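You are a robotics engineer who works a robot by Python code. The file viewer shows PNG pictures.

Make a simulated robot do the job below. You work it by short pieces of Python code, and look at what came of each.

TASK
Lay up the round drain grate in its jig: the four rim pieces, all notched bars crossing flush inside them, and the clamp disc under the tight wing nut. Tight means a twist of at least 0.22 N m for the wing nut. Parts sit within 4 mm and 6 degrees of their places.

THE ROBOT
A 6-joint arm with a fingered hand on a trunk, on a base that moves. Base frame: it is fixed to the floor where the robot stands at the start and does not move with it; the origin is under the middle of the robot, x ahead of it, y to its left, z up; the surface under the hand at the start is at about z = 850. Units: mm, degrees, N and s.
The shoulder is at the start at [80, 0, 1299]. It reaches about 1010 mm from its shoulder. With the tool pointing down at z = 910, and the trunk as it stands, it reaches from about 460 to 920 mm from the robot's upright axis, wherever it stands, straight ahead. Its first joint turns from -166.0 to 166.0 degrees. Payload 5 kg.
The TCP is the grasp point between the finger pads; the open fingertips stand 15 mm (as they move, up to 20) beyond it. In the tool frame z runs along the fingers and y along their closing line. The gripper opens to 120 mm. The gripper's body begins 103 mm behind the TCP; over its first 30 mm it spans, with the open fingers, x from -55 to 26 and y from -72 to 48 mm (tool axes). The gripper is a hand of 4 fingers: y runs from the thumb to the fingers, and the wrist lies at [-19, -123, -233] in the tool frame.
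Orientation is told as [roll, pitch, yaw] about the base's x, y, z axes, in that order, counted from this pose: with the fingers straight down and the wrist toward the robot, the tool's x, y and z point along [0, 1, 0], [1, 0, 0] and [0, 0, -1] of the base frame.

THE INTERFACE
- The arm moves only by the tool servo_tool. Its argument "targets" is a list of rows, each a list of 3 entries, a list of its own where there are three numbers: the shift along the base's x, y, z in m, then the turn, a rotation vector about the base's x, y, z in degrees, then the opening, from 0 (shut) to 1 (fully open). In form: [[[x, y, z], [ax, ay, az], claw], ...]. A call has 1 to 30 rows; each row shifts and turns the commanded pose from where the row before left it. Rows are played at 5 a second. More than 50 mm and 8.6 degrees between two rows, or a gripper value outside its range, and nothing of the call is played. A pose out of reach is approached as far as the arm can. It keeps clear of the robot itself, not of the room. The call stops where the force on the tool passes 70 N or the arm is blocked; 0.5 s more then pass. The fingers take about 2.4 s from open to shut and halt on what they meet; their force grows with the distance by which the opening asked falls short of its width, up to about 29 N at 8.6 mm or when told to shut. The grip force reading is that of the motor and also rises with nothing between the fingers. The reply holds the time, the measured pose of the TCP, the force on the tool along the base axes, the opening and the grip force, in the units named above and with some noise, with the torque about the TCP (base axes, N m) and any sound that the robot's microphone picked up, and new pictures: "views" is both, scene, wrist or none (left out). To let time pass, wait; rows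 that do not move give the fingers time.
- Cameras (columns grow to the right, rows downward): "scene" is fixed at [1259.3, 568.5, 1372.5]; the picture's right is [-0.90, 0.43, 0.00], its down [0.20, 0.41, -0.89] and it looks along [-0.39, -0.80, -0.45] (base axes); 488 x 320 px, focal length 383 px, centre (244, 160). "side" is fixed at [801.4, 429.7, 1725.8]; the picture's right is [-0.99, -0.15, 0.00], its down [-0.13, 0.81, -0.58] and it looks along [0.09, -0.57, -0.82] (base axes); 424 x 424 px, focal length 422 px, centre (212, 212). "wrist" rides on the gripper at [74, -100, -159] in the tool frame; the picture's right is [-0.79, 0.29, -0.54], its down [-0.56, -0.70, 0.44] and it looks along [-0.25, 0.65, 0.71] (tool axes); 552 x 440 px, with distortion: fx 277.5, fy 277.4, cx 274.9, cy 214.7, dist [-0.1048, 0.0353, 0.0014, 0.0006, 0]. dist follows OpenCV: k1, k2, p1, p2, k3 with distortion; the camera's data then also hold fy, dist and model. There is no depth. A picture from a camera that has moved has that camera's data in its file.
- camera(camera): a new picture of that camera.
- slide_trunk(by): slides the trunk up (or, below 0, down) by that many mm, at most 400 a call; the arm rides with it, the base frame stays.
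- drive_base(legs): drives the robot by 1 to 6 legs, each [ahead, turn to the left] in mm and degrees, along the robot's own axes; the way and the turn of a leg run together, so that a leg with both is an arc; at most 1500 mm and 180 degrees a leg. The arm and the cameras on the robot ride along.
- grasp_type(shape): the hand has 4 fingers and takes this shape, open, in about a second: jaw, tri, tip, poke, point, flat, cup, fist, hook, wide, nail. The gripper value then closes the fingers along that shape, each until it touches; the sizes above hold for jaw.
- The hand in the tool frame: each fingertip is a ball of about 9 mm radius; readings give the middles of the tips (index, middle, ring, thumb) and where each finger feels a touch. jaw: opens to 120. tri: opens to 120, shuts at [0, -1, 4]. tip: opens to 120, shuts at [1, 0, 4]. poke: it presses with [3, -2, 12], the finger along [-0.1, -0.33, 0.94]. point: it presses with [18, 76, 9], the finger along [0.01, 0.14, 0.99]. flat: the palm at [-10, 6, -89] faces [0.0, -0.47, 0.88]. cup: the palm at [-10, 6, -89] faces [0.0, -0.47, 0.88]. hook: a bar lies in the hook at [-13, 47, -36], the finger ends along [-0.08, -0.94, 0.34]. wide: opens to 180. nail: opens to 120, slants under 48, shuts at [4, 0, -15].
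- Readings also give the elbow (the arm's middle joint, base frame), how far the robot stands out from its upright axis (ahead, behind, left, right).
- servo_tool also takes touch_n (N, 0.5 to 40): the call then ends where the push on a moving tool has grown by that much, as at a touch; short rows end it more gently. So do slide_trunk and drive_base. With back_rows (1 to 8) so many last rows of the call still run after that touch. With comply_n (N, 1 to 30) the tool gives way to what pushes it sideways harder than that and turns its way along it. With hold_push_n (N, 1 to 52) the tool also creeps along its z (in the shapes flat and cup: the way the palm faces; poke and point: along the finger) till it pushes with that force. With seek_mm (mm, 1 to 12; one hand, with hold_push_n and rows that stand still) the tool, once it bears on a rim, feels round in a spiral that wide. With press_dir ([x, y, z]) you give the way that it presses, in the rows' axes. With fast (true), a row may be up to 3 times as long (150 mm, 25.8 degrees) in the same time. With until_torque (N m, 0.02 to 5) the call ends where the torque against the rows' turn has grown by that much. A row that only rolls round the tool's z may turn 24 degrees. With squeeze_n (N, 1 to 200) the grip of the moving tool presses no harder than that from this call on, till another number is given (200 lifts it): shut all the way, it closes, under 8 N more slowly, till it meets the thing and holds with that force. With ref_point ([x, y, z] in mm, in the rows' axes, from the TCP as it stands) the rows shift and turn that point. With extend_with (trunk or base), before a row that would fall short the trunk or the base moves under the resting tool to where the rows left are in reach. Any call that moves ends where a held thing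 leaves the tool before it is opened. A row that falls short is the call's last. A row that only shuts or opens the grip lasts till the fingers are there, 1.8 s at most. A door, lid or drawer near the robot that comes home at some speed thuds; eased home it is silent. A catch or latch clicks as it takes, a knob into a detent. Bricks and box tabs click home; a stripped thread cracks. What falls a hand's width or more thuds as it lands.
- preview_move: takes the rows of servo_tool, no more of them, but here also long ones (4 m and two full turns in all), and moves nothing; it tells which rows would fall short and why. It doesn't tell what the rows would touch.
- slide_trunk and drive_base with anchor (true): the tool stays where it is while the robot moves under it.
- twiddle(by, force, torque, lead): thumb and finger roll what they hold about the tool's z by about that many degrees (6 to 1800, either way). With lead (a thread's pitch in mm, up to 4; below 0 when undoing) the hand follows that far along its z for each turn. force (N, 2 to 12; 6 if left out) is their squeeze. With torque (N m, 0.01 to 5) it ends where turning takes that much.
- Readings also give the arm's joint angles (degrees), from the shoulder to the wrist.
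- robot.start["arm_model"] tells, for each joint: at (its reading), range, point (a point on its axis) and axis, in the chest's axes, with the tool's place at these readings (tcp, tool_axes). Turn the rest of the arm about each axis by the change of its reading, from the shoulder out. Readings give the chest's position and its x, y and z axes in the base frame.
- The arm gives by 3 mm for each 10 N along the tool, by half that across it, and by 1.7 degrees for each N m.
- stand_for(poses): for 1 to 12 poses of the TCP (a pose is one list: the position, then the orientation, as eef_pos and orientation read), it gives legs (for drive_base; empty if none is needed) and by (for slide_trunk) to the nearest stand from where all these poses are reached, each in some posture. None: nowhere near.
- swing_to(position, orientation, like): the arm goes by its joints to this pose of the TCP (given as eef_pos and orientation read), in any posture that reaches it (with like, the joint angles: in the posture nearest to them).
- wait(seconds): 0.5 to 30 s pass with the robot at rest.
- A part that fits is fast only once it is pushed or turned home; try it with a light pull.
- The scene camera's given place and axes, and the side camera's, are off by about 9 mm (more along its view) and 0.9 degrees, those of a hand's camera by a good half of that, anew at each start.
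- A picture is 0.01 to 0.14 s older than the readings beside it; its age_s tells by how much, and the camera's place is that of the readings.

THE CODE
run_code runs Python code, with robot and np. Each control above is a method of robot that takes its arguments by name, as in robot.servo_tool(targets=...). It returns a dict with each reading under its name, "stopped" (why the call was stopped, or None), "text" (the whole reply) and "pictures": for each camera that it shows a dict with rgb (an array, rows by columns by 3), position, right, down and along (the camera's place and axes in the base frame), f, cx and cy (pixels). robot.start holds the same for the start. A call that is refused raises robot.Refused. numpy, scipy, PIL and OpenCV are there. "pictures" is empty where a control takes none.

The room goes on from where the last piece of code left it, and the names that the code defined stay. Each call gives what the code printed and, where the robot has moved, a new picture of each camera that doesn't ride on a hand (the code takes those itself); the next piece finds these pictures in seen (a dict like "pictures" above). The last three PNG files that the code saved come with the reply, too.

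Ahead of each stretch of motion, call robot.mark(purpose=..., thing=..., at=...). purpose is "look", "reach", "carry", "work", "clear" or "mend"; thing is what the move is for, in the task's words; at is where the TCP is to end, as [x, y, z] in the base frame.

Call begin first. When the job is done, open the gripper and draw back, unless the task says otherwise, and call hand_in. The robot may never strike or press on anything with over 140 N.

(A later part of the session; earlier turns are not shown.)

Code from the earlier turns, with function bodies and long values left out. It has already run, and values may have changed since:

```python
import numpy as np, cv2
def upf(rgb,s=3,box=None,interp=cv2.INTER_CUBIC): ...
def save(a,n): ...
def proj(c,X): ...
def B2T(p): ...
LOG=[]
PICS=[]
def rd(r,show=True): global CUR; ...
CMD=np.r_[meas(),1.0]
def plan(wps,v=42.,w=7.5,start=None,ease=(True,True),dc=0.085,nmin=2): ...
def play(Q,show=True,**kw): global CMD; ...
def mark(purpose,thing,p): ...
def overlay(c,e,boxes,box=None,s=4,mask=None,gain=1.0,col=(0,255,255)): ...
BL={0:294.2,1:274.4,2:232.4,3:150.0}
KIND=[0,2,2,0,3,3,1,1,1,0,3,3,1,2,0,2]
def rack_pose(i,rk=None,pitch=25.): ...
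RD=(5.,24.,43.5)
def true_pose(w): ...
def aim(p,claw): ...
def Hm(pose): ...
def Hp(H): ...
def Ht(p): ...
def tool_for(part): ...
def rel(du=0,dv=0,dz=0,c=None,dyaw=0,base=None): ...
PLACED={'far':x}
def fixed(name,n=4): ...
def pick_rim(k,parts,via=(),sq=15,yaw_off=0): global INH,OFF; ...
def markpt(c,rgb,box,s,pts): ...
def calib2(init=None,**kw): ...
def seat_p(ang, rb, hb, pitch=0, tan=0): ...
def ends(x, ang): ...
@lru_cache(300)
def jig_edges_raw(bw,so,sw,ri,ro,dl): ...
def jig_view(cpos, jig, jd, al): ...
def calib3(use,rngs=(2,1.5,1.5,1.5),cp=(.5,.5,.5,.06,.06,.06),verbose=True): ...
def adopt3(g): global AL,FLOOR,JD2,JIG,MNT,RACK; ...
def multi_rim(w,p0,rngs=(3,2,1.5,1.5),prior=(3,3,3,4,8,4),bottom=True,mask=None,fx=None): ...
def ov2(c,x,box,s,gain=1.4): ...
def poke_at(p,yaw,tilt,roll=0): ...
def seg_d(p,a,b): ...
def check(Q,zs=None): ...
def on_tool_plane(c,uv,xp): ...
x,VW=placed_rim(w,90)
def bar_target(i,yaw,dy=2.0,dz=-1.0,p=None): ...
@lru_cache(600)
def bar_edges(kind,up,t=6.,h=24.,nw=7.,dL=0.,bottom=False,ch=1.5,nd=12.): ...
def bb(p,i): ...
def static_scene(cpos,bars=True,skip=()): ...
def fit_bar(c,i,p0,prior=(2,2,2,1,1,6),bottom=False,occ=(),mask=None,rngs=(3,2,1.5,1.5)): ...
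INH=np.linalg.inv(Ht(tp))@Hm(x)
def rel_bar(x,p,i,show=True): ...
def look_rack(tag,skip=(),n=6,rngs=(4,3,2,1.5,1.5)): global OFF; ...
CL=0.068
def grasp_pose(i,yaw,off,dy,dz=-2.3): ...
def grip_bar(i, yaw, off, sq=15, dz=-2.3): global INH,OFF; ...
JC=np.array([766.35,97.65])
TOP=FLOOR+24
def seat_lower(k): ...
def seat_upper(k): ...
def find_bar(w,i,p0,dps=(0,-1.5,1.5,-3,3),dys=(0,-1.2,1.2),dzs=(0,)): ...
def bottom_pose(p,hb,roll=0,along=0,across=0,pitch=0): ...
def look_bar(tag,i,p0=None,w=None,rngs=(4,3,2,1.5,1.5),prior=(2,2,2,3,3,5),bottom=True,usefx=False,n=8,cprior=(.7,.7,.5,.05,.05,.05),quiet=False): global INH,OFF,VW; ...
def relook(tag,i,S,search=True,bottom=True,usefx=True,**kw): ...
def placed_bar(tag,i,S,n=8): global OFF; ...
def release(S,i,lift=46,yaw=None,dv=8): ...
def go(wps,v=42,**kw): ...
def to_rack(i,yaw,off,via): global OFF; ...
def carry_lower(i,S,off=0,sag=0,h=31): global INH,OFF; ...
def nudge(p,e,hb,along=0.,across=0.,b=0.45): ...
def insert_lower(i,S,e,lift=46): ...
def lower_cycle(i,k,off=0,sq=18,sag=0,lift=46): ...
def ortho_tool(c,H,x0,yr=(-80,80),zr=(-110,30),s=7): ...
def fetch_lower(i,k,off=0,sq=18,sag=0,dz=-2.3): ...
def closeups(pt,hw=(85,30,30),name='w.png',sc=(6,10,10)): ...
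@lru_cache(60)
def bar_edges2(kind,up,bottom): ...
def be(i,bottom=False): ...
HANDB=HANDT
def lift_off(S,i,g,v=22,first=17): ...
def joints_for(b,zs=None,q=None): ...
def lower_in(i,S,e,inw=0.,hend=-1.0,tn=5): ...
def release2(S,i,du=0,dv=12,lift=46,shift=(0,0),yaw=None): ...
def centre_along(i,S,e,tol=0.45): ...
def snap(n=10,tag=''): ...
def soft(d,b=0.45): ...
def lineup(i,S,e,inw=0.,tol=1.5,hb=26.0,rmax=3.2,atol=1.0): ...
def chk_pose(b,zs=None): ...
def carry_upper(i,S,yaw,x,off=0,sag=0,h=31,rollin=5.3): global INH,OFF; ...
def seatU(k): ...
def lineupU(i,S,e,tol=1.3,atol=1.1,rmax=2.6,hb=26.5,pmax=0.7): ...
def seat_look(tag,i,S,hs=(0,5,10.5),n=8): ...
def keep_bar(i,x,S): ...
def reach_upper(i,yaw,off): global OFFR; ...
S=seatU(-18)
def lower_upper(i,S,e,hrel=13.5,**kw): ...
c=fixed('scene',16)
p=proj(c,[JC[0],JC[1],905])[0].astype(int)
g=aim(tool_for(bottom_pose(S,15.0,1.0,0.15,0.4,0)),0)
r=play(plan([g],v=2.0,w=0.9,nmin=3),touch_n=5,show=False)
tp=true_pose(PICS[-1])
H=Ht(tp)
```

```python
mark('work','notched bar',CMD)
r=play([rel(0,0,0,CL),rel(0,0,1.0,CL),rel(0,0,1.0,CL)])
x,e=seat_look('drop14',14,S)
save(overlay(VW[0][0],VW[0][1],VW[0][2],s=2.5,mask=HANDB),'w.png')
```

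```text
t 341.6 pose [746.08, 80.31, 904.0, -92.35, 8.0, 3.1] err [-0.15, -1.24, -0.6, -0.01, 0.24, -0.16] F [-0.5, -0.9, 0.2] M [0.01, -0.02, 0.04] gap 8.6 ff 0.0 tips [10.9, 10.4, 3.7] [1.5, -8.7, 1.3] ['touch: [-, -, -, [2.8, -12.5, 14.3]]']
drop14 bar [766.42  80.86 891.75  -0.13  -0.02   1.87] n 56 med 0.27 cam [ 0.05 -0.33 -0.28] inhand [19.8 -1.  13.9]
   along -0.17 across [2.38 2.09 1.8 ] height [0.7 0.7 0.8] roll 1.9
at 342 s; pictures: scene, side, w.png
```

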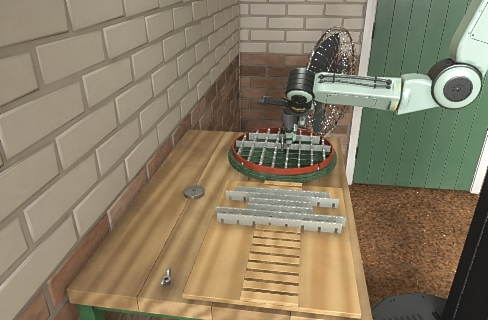

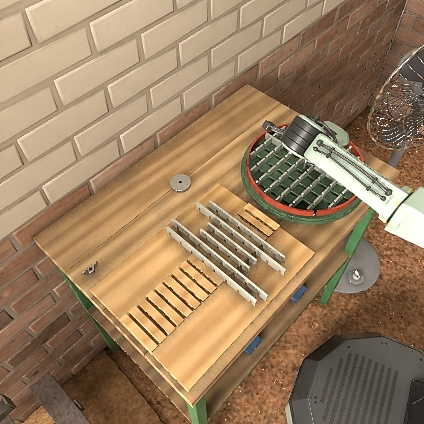

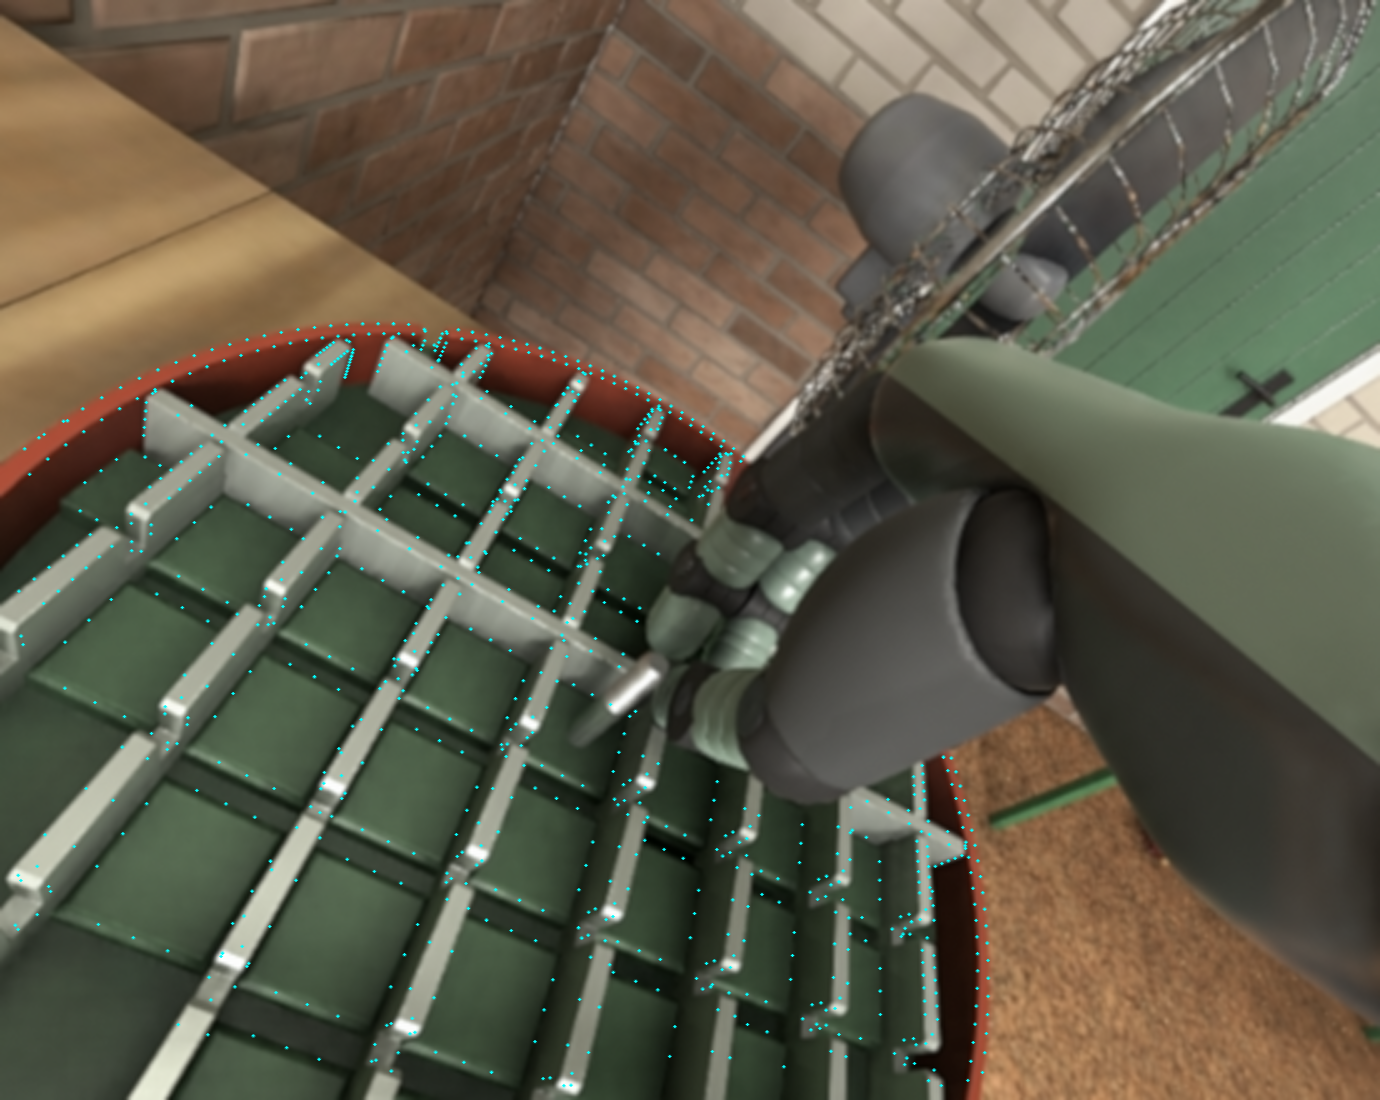

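```python
keep_bar(14,S,S)
def fetch_upper(i,k,yaw,off=0,sq=18,sag=0,dz=-1.5,h=31,rollin=7.3,reach=True):
    global INH
    if reach: reach_upper(i,yaw,off)
    x=grip_bar(i,yaw,off,sq=sq,dz=dz); w=PICS[-1]; tp=true_pose(w); tp[:3]+=w['dc'][:3]
    p=np.array(rack_pose(i),float); p[0]=x[0]; p[3]=tp[3]-yaw
    INH=np.linalg.inv(Ht(tp))@Hm(p); INH[1,3]=2.0
    S=seatU(k); x,e=carry_upper(i,S,yaw,p,off,sag,h,rollin); return S,x,e
S,x,e=fetch_upper(13,90,-90)
print(CMD,CUR['fingertips']); save(overlay(VW[0][0],VW[0][1],VW[0][2],s=2.5,mask=HANDB),'w.png')
```

```text
n 11 q4min 76 q6min -110 arm-over-bench 172 fan 118 err 0.0
hover [-0.69 -0.3  18.37 -0.14  0.54 -0.2 ] cam [-1.08  0.42 -0.24] 1468 0.28 thumb [0.0, -14.2, 3.0]
down [ 1.41 -0.93  0.37 -0.22 -0.1   0.24] F [0.3 0.2 0.2] None
t 347.4 pose [751.71, 355.41, 884.3, -90.45, -0.1, 0.2] err [1.08, -1.62, -0.56, -0.16, 0.44, 0.0] F [-0.7, -0.2, 0.0] M [-0.02, -0.03, 0.02] gap 6.4 ff 18.3 tips [9.5, 10.2, 3.8] [0.2, -9.5, 1.9] ['mean force: [0.03, -0.33, -0.1]', 'touch: [[10.1, 5.2, 2.4], [-12.1, 4.4, 2.4], -, [0.2, -0.7, 3.3]]']
grip13 bar [750.98 354.27 886.96  -0.14  -0.     3.95] n 60 med 0.28 cam [-0.84  0.47  0.05] inhand [-0.6  1.3 -3. ]
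n 11 q4min 73 q6min -110 arm-over-bench 162 fan 229 err 0.0
over13 bar [766.61 188.13 921.06   0.32   0.11   0.96] n 76 med 0.25 cam [-0.73 -0.   -0.6 ] inhand [-0.3  1.8 -2.3]
   along -0.07 across [0.29 0.98 1.67] height [30.3 30.  29.8] roll 1.0
[767.08143078 188.88389437 919.14785957 -89.61760388   6.25587855   0.19141351   0.        ] [[9.5, 10.2, 3.8], [-11.7, 9.9, 2.5], [-32.8, -4.6, -77.9], [0.2, -9.5, 1.9]]
at 350 s; pictures: scene, side, w.png
```

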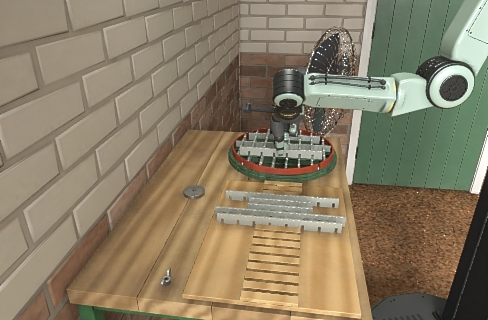

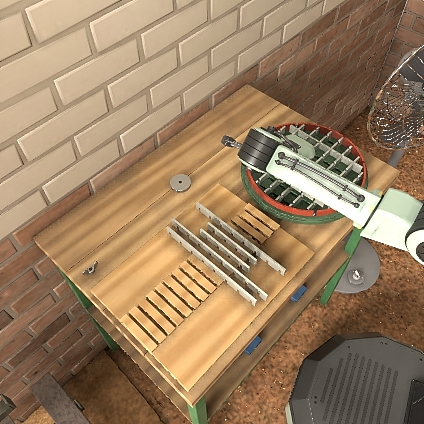

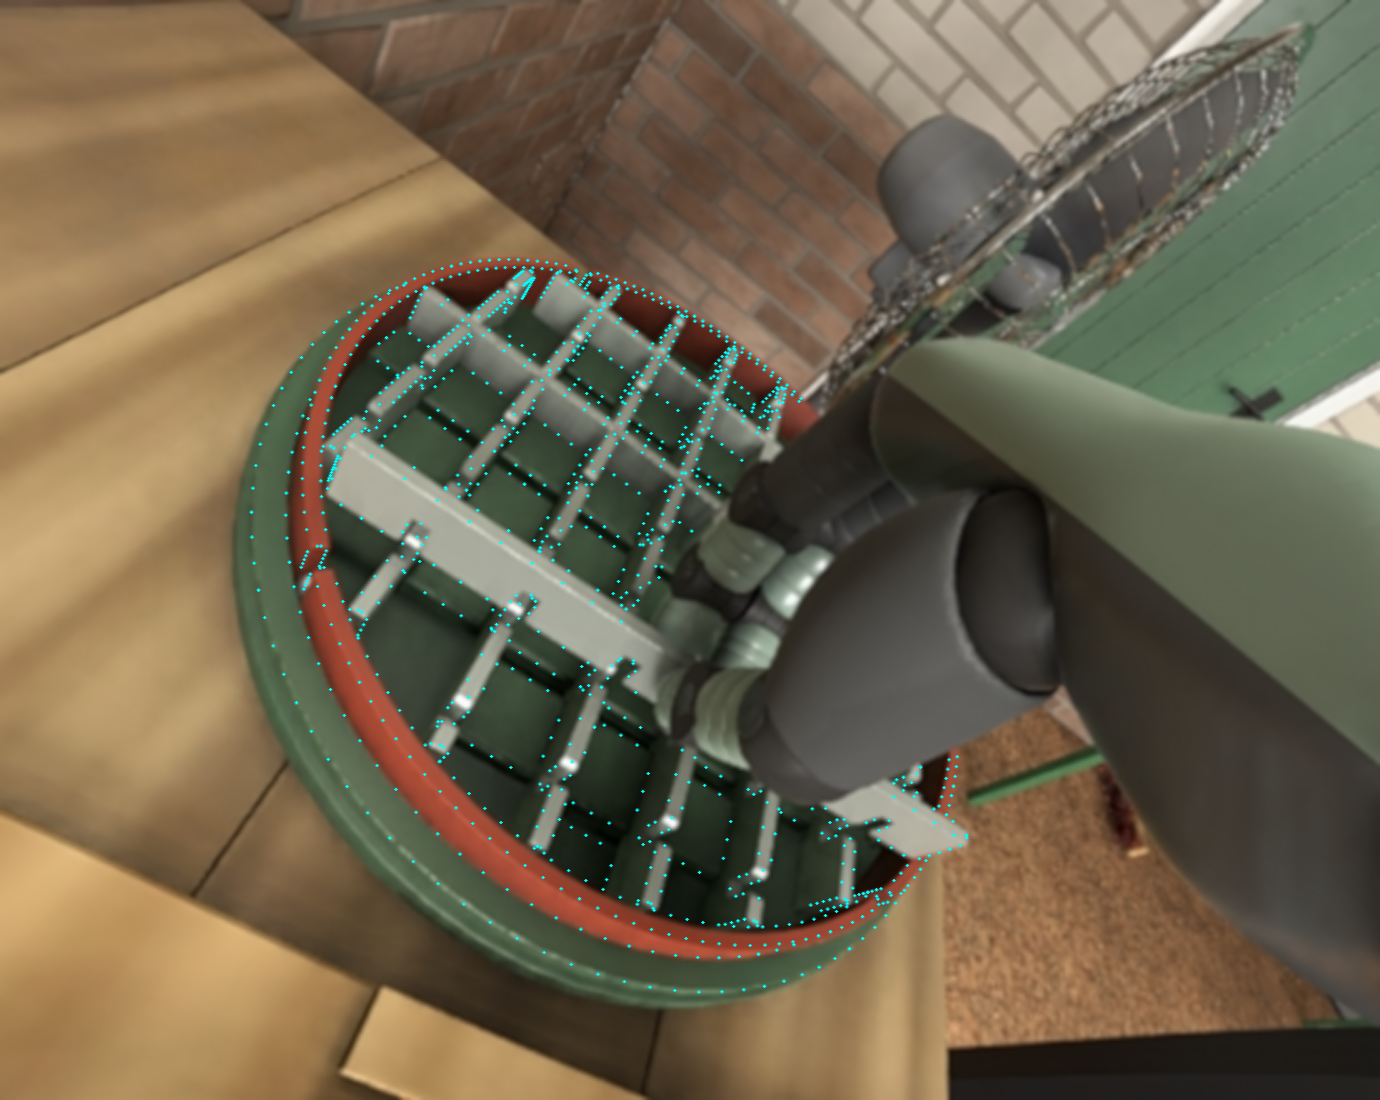

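```python
def drop_upper(i,S,e,tol=1.25,atol=1.2):
    for k in range(3):
        if abs(e['along'])<atol and np.abs(e['across']).max()<tol: break
        g=nudge(S,e,max(e['h'][1],14.0)); play(plan([g],v=2.0,w=1.0,nmin=2),show=False); x,e=relook('low%d'%i,i,S,dps=(0,-1,1),dys=(0,))
    assert abs(e['along'])<atol and np.abs(e['across']).max()<tol and e['h'].max()<18.5
    mark('work','notched bar',CMD)
    r=play([rel(0,0,0,CL),rel(0,0,0,CL)],show=False)
    x,e=seat_look('drop%d'%i,i,S); save(overlay(VW[0][0],VW[0][1],VW[0][2],s=2.5,mask=HANDB),'w.png')
    if e['h'].max()<2.5: keep_bar(i,S,S)
    return x,e
x,e=lower_upper(13,S,e,14.0,hb=27.5,atol=1.3,tol=1.8)
x,e=drop_upper(13,S,e)
```

```text
stopped in row 7: the force on the tool changed by as much as was asked; the commanded pose now lies on the row's line, as far along as the tool got [-1.3 -0.4  0.8]
low13 bar [765.98 186.24 908.9    0.59  -3.21   2.04] n 71 med 0.23 cam [-0.88 -0.23 -1.26] inhand [-0.8  1.5 -2.7]
   along 0.68 across [-1.68 -0.44  0.79] height [11.4 17.9 24.4] roll 2.0
low13 bar [765.85 187.23 908.75   0.66  -3.36  -0.08] n 70 med 0.22 cam [ 0.59 -0.55 -0.53] inhand [-0.9  1.3 -2.9]
   along 0.63 across [-1.71 -0.33  1.04] height [10.9 17.8 24.6] roll -0.1
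low13 bar [766.2  186.91 908.52   0.28  -3.26   0.44] n 72 med 0.24 cam [0.26 0.1  0.34] inhand [-0.7  1.5 -2.8]
   along 0.93 across [-1.05 -0.45  0.16] height [10.9 17.5 24.1] roll 0.4
Traceback (most recent call last):
  File "code124", line 12, in <module>
    x,e=drop_upper(13,S,e)
        ~~~~~~~~~~^^^^^^^^
  File "code124", line 5, in drop_upper
    assert abs(e['along'])<atol and np.abs(e['across']).max()<tol and e['h'].max()<18.5
           ^^^^^^^^^^^^^^^^^^^^^^^^^^^^^^^^^^^^^^^^^^^^^^^^^^^^^^^^^^^^^^^^^^^^^^^^^^^^
AssertionError
at 354 s; pictures: scene, side
```

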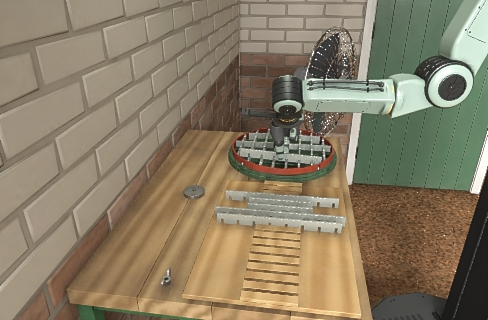

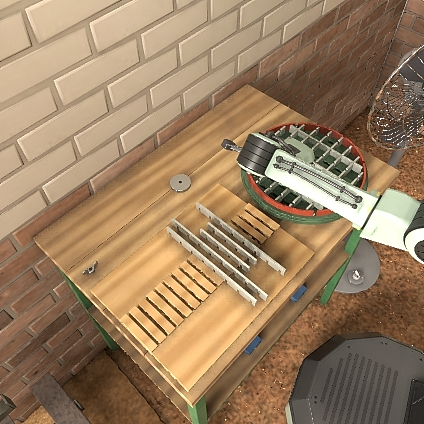

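```python
x,e=relook('low13',13,S,search=False)
c=VW[0][0]; p=proj(c,[JC[0]+112,JC[1]+92,TOP])[0].astype(int); box=(p[0]-45,p[1]-45,p[0]+65,p[1]+45)
save(np.hstack([upf(c['rgb'],7,box),overlay(c,VW[0][1],VW[0][2],box,7,HANDB)]),'w.png')
print(CUR['text']); print(PLACED, RD)
```

```text
low13 bar [766.21 186.89 908.51   0.28  -3.27   0.49] n 72 med 0.24 cam [0.28 0.1  0.35] inhand [-0.7  1.5 -2.8]
   along 0.94 across [-1.06 -0.45  0.17] height [10.9 17.5 24.1] roll 0.5
clock: 354.1
eef_pos: [739.6, -275.8, 905.6]
orientation: [0.5, -6.8, -125.7]
contact_force: [-0.5, 0.3, 0.4]
moment: [-0.03, -0.06, 0.04]
finger_gap: 6.8
finger_force: 18.0
shape: tri
fingertips: [[11.4, 8.8, 4.6], [-11.7, 9.9, 2.5], [-32.8, -4.6, -77.9], [-1.2, -8.9, 2.2]]
touch: [[11.1, 3.1, 3.3], [-13.3, 3.9, 3.3], -, [-1.0, -2.0, 2.0]]
joint angles: [9.7, 13.2, 0.0, 78.3, -43.6, -97.6, 96.4]
elbow: [506.2, 8.8, 1152.4]
joints allow a turn about the tool's z of: [80.0, -260.0]
trunk travel left (down, up): [-818.0, 22.0]
robot x, y, heading: [308.5, 85.2, -16.1]
stands out: [648.0, 296.0, 338.0, 338.0]
chest position: [309.2, 87.1, 1538.6]
chest axes: [[0.9607, -0.2774, 0.0001], [0.2774, 0.9607, 0.0], [-0.0001, 0.0, 1.0]]
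stops so far: 1
{'far': array([918.57679702,  98.06523222, 890.6753384 ,   0.48583534,   0.        ,   0.        ]), 'near': array([613.88616178,  98.06881497, 891.13939118, 180.4622633 ,   0.        ,   0.        ]), 'right': array([766.45947487, -54.78385472, 891.3       , -89.73569437,   0.        ,   0.        ]), 'left': array([766.17528429, 249.58246115, 891.04887378,  90.22859413,   0.        ,   0.        ])} (5.0, 24.0, 43.5)
at 354 s; pictures: w.png
```

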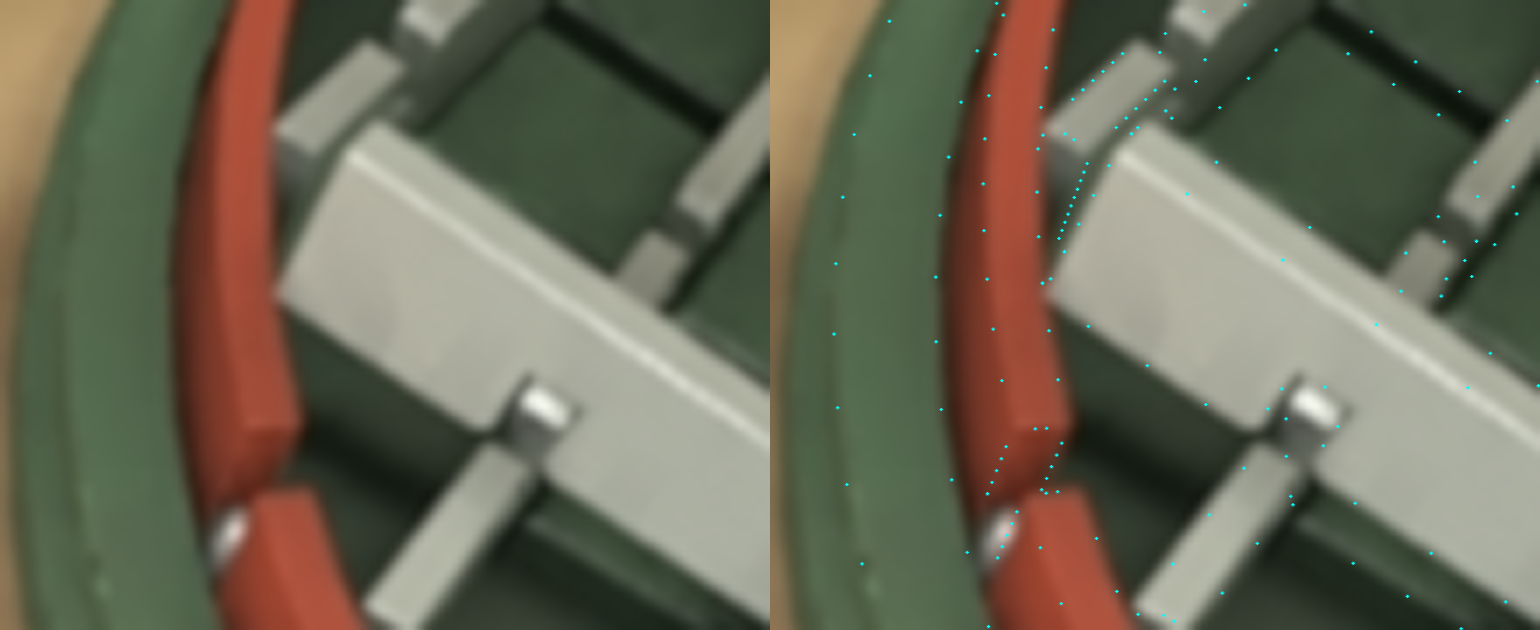

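```python
mark('mend','notched bar',rel(-1.5,0,-3))
g1=rel(-1.6,-0.3,0.3); g2=aim(tool_for(bottom_pose(S,15.2,0.6,-0.4,-0.5,-0.6)),0); print(g2-CMD)
Q=np.vstack([[rel(-0.8,-0.15,0.15),g1,g1],plan([g2],start=g1,v=2.0,w=1.0,nmin=3)])
r=play(Q,touch_n=5,show=False); print(r['stopped'],B2T(r['contact_force']).round(1),B2T(r['moment']).round(2),r['fingertips'])
x,e=relook('low13',13,S,dps=(0,-1.5,1.5,-3),dys=(0,))
save(overlay(VW[0][0],VW[0][1],VW[0][2],s=2.5,mask=HANDB),'w.png')
```

```text
[-0.36030788 -0.09067892 -2.30045074  0.01959033 -0.02786312 -2.68930758  0.        ]
None [-0.4  1.2 -2. ] [ 0.01 -0.02  0.01] [[11.4, 8.8, 4.6], [-11.7, 9.9, 2.5], [-32.8, -4.6, -77.9], [-1.2, -8.9, 2.2]]
low13 bar [766.08 186.46 905.54  -0.41   2.     3.41] n 62 med 0.20 cam [-0.57  0.09  0.36] inhand [-0.6  1.4 -2.8]
   along -1.38 across [ 1.12  0.34 -0.44] height [18.6 14.6 10.5] roll 3.4
at 356 s; pictures: scene, side, w.png
```

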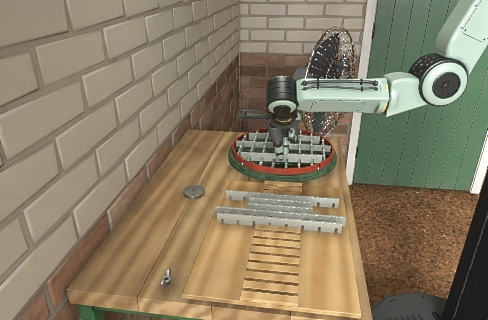

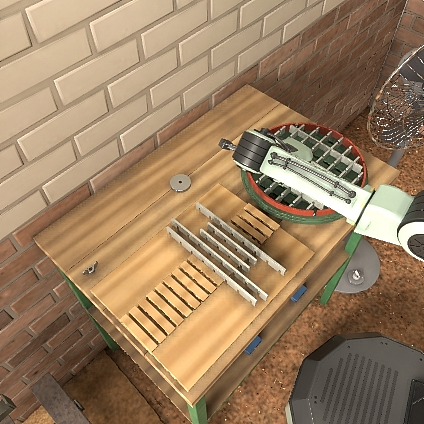

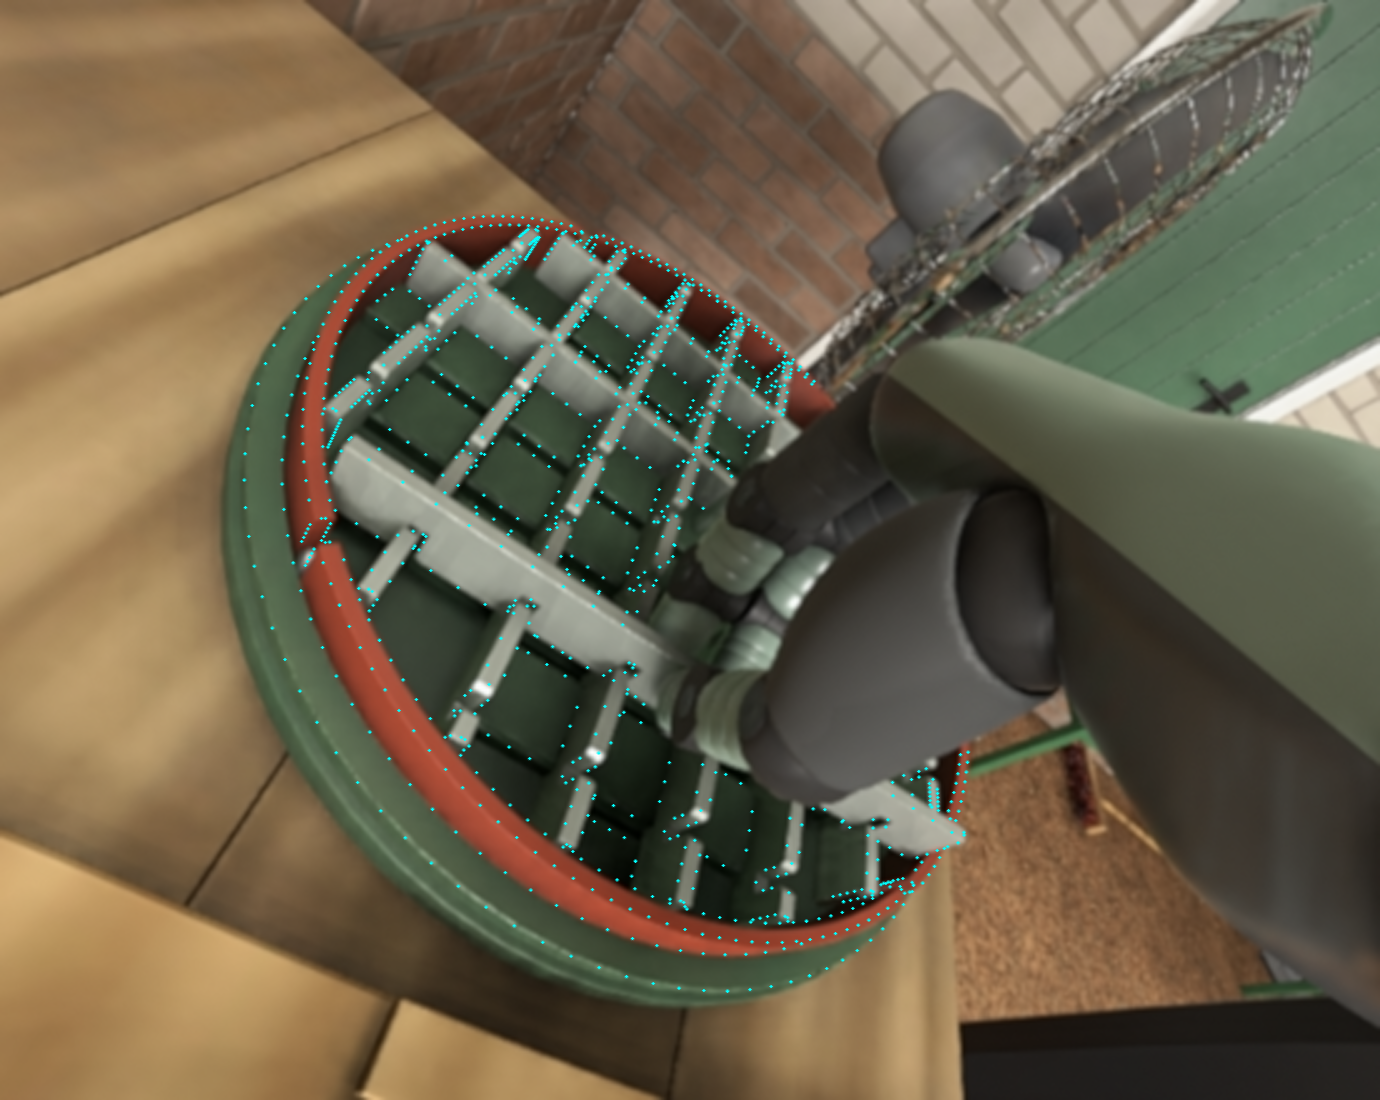

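```python
mark('carry','notched bar',CMD)
g=rel(0.2,0.2,0); g[5]+=2.0; g[3]+=0.3; g[4]+=0.8
r=play(plan([g],v=2.0,w=1.0,nmin=3),show=False); x,e=relook('low13',13,S,dps=(0,-1,1),dys=(0,))
x,e=drop_upper(13,S,e)
```

```text
low13 bar [766.25 186.9  905.57  -0.39  -0.33   0.64] n 68 med 0.24 cam [-0.57 -1.43  0.07] inhand [-0.6  1.  -2.9]
   along -0.24 across [ 0.36 -0.38 -1.12] height [13.9 14.5 15.2] roll 0.6
drop13 bar [766.54 187.99 891.74   0.05  -0.05  -1.09] n 40 med 0.16 cam [-0.8  -1.34  0.14] inhand [-0.1 -1.8 10.8]
   along -0.07 across [-0.15 -0.01  0.13] height [0.6 0.7 0.8] roll -1.1
at 358 s; pictures: scene, side, w.png
```

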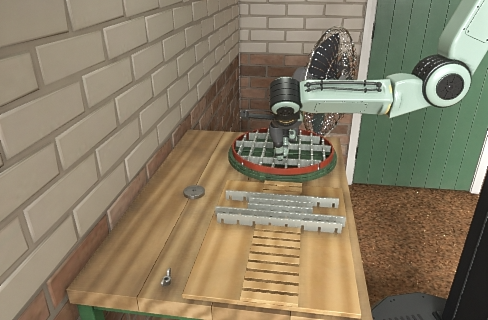

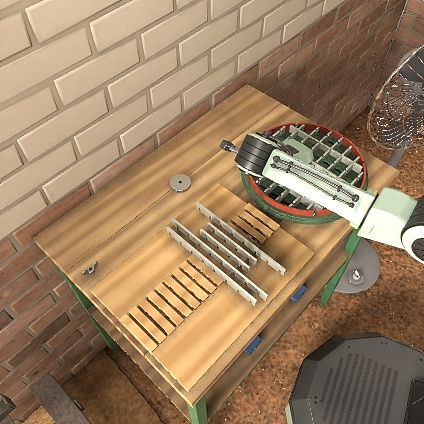

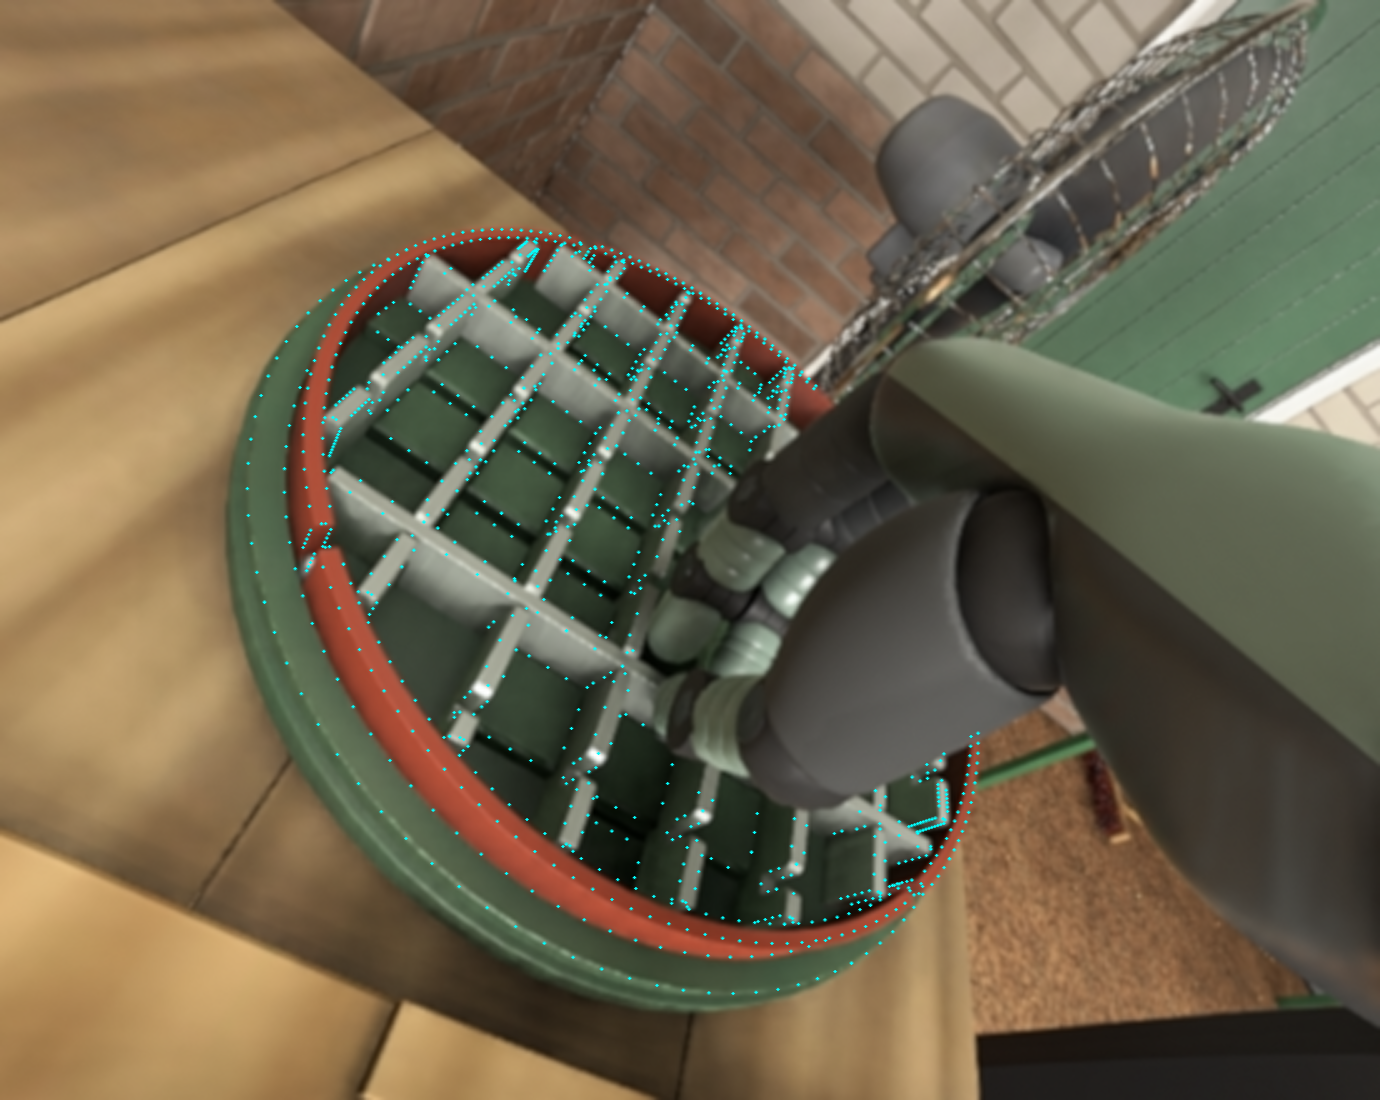

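```python
def seatU(k): 
    S=seat_upper(k); S[0]+=0.0; S[1]-=0.1; return S
def lineupU(i,S,e,inw=0.,tol=1.5,atol=1.2,rmax=2.6,hb=27.5,pmax=0.7):
    L=BL[KIND[i]]/2
    ok=lambda e: abs(e['along'])<atol and np.abs(e['across']-inw).max()<tol and abs(e['roll'])<rmax and abs(e['pitch'])<pmax
    for k in range(3):
        if ok(e): break
        a=e['along']; c=e['across'][1]-inw
        if abs(e['roll'])>rmax-.6 or abs(e['pitch'])>0.4:
            g=aim(tool_for(bottom_pose(S,hb,np.clip(e['roll'],-.8,.8),a-soft(a),inw+c-soft(c,.3),0)),0)
        else: g=nudge(S,e,hb-.7+abs(np.radians(e['pitch']))*L,0,inw)
        play(plan([g],v=2.5,w=1.6,nmin=2),show=False); x,e=relook('line%d'%i,i,S,dps=(0,-1,1),dys=(0,))
    assert ok(e)
    return e
def lower_upper(i,S,e,hrel=14.0,**kw):
    k=S[1]-JC[1]; inw=-np.sign(k)*(0.9 if abs(k)>40 else 0.3)
    e=lineupU(i,S,e,inw,**kw)
    g1=nudge(S,e,min(e['h'][1],26)-0.5,0,inw); g1b=nudge(S,e,21,0,inw); g2=nudge(S,e,hrel)
    r=play(plan([g1,g1b,g2],v=4.0,nmin=3),touch_n=3.5,show=False); print(r['stopped'],B2T(r['contact_force']).round(1)); 
    x,e=relook('low%d'%i,i,S,dps=(0,-1.5,1.5,3,-3),dys=(0,)); save(overlay(VW[0][0],VW[0][1],VW[0][2],s=2.5,mask=HANDB),'w.png')
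    assert abs(e['pitch'])<1.1 and e['h'].max()<19
    return x,e
S,x,e=fetch_upper(12,-54,-90)
x,e=lower_upper(12,S,e,14.3)
x,e=drop_upper(12,S,e)
```

```text
n 9 q4min 74 q6min -111 arm-over-bench 174 fan 227 err 0.0
hover [ 1.63  1.19 16.51 -0.1  -0.    0.03] cam [-0.93  0.47 -0.15] 1452 0.27 thumb [-0.8, -14.5, 3.5]
down [-0.67 -0.42  1.6  -0.04 -0.04 -0.16] F [-0.1  0.7  0.1] None
t 363.7 pose [751.79, 380.24, 886.0, -90.45, -0.1, -0.2] err [1.38, -0.08, 0.51, -0.13, -0.1, -0.17] F [-0.3, -0.6, 0.8] M [-0.04, -0.04, -0.02] gap 5.9 ff 17.9 tips [11.0, 8.7, 4.3] [0.3, -9.2, 2.0] ['mean force: [-0.44, -0.78, 0.52]', 'touch: [[11.0, 2.9, 4.1], [-11.3, 3.2, 2.7], -, [-0.3, -1.7, 1.6]]']
grip12 bar [751.28 380.82 887.09   0.15   0.03   0.02] n 79 med 0.24 cam [-0.4  -0.4   0.25] inhand [-0.   0.5 -2.6]
n 15 q4min 70 q6min -112 arm-over-bench 162 fan 84 err 0.0
over12 bar [766.9   43.15 919.52   1.06  -0.45   1.56] n 93 med 0.31 cam [-0.95 -1.62  0.8 ] inhand [ 0.4  1.5 -1.9]
   along 0.75 across [-2.33  0.26  2.85] height [27.4 28.5 29.6] roll 1.6
line12 bar [767.11  44.66 918.71  -0.79   0.88   0.43] n 94 med 0.35 cam [-0.69 -0.33 -0.29] inhand [ 0.5  1.2 -1.8]
   along 0.42 across [ 3.15  1.3  -0.56] height [29.8 27.7 25.6] roll 0.4
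line12 bar [766.79  44.45 918.85  -0.33   0.24   0.73] n 95 med 0.33 cam [ 0.24 -0.3  -0.04] inhand [ 0.2  1.3 -1.8]
   along 0.35 across [1.96 1.2  0.45] height [28.4 27.8 27.2] roll 0.7
None [-0.7 -0.4 -2.1]
low12 bar [766.52  43.81 905.59   0.97  -0.39   0.82] n 81 med 0.21 cam [-0.16 -0.61  0.25] inhand [ 0.2  1.  -2.3]
   along 0.35 across [-1.75  0.61  2.97] height [13.6 14.6 15.5] roll 0.8
low12 bar [766.11  43.34 906.2    0.01  -0.26   0.65] n 79 med 0.29 cam [-1.77 -0.85 -0.19] inhand [ 0.3  1.  -2.1]
   along -0.12 across [-0.01  0.06  0.13] height [14.5 15.2 15.8] roll 0.6
drop12 bar [766.01  44.5  891.69   0.18  -0.28  -3.01] n 49 med 0.25 cam [-0.75 -0.01 -0.66] inhand [-0.1 -2.  13.2]
   along -0.20 across [-0.8  -0.31  0.17] height [0.  0.7 1.4] roll -3.0
at 373 s; pictures: scene, side, w.png
```

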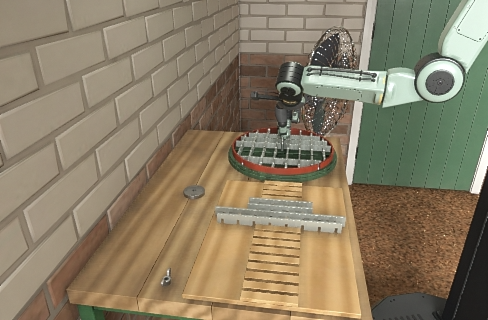

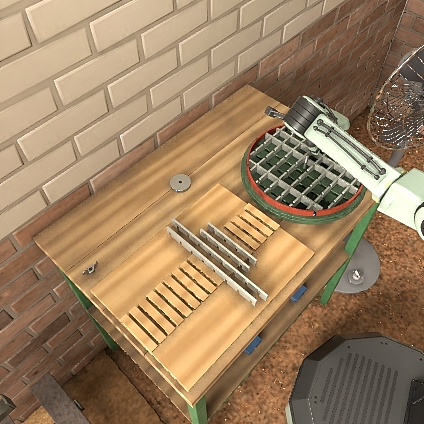

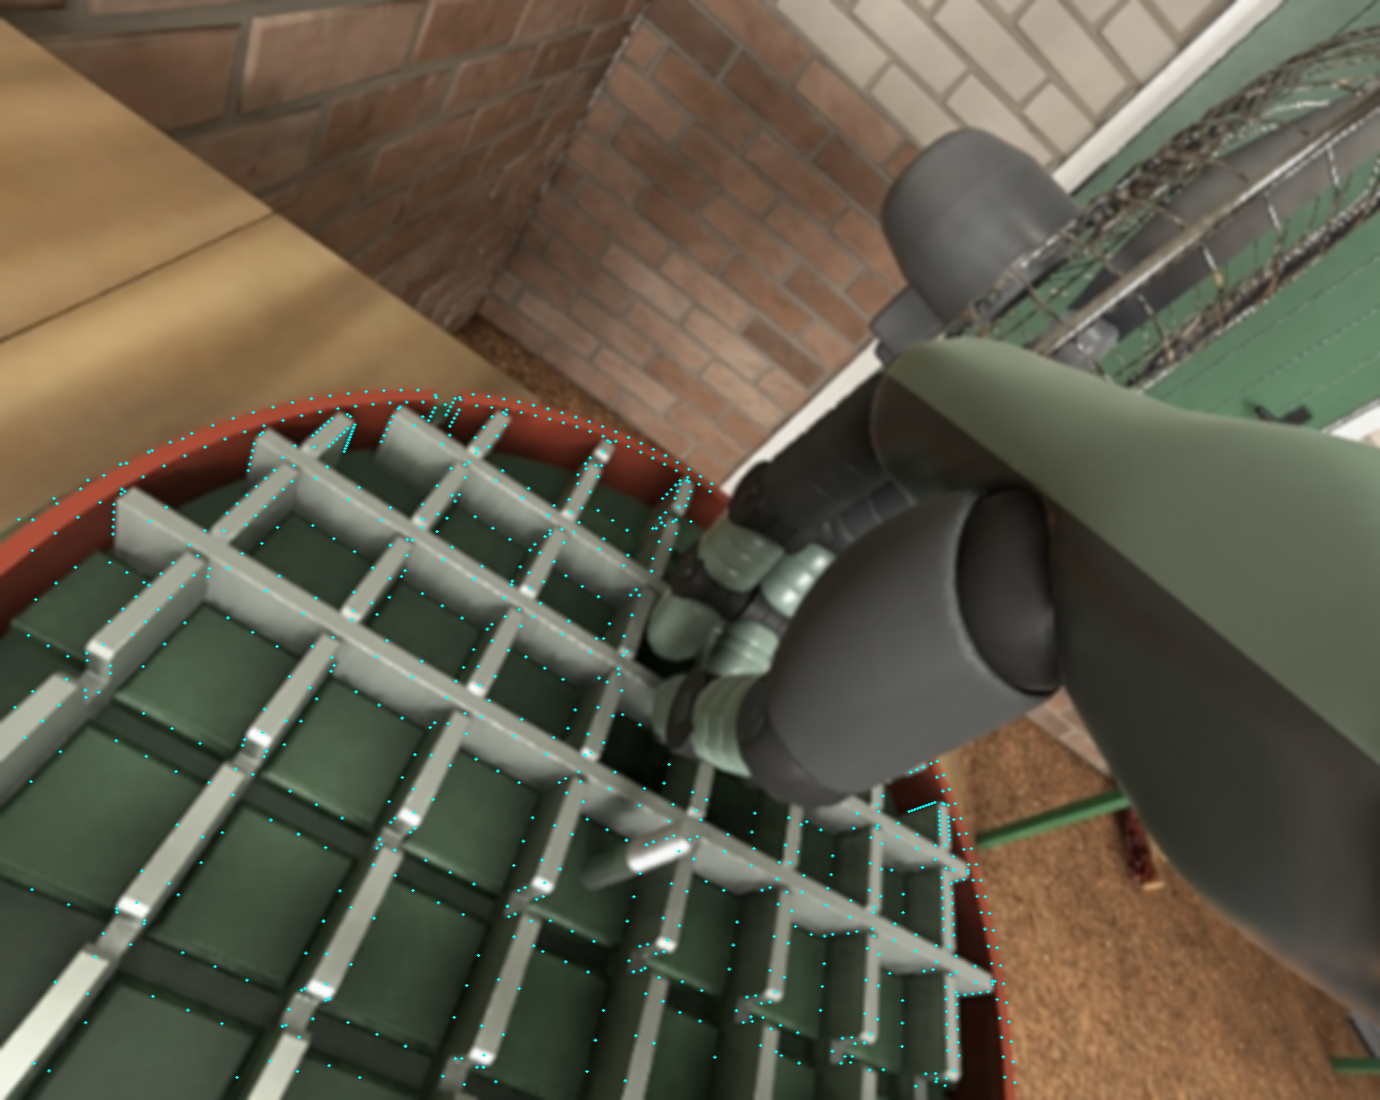

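```python
S,x,e=fetch_upper(11,-126,-90,sq=16)
print(CMD,CUR['fingertips']); closeups(x)
```

```text
n 13 q4min 71 q6min -112 arm-over-bench 177 fan 82 err 0.0
hover [ 1.12  3.48 18.16  0.07 -0.14 -0.04] cam [-0.8  -0.   -0.05] 1471 0.31 thumb [0.6, -14.1, 3.5]
down [ 0.33 -2.37 -1.78 -0.48 -0.17 -0.07] F [ 0.1 -0.4 -0.3] None
t 378.9 pose [751.22, 405.11, 885.1, -90.95, -0.2, -0.1] err [1.3, 0.52, -2.12, -0.45, -0.34, -0.14] F [-0.1, 0.3, 0.4] M [0.0, -0.02, -0.02] gap 4.6 ff 16.4 tips [10.9, 9.9, 4.4] [0.3, -8.1, 2.7] ['mean force: [-0.16, -0.11, -0.11]', 'touch: [[9.5, 4.4, 4.1], [-10.9, 3.8, 4.4], -, [0.3, -1.0, 2.7]]']
grip11 bar [749.91 403.61 887.31  -0.45  -0.06   4.97] n 54 med 0.20 cam [-0.1   0.2   0.62] inhand [-1.3  2.  -2.3]
n 18 q4min 68 q6min -113 arm-over-bench 163 fan 13 err 0.0
over11 bar [766.02 -30.06 921.27  -0.01  -0.19   2.67] n 73 med 0.24 cam [-0.81 -0.5  -0.42] inhand [-0.7  1.9 -2.6]
   along -0.21 across [-0.51 -0.5  -0.48] height [30.  30.3 30.5] roll 2.7
[767.44003029 -27.13086999 920.14495804 -89.61768737   6.14815715  -0.05378812   0.        ] [[10.9, 9.9, 4.4], [-10.4, 10.3, 4.2], [-33.3, -4.4, -78.6], [-0.4, -9.4, 2.7]]
at 383 s; pictures: scene, side, w.png, f.png
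```

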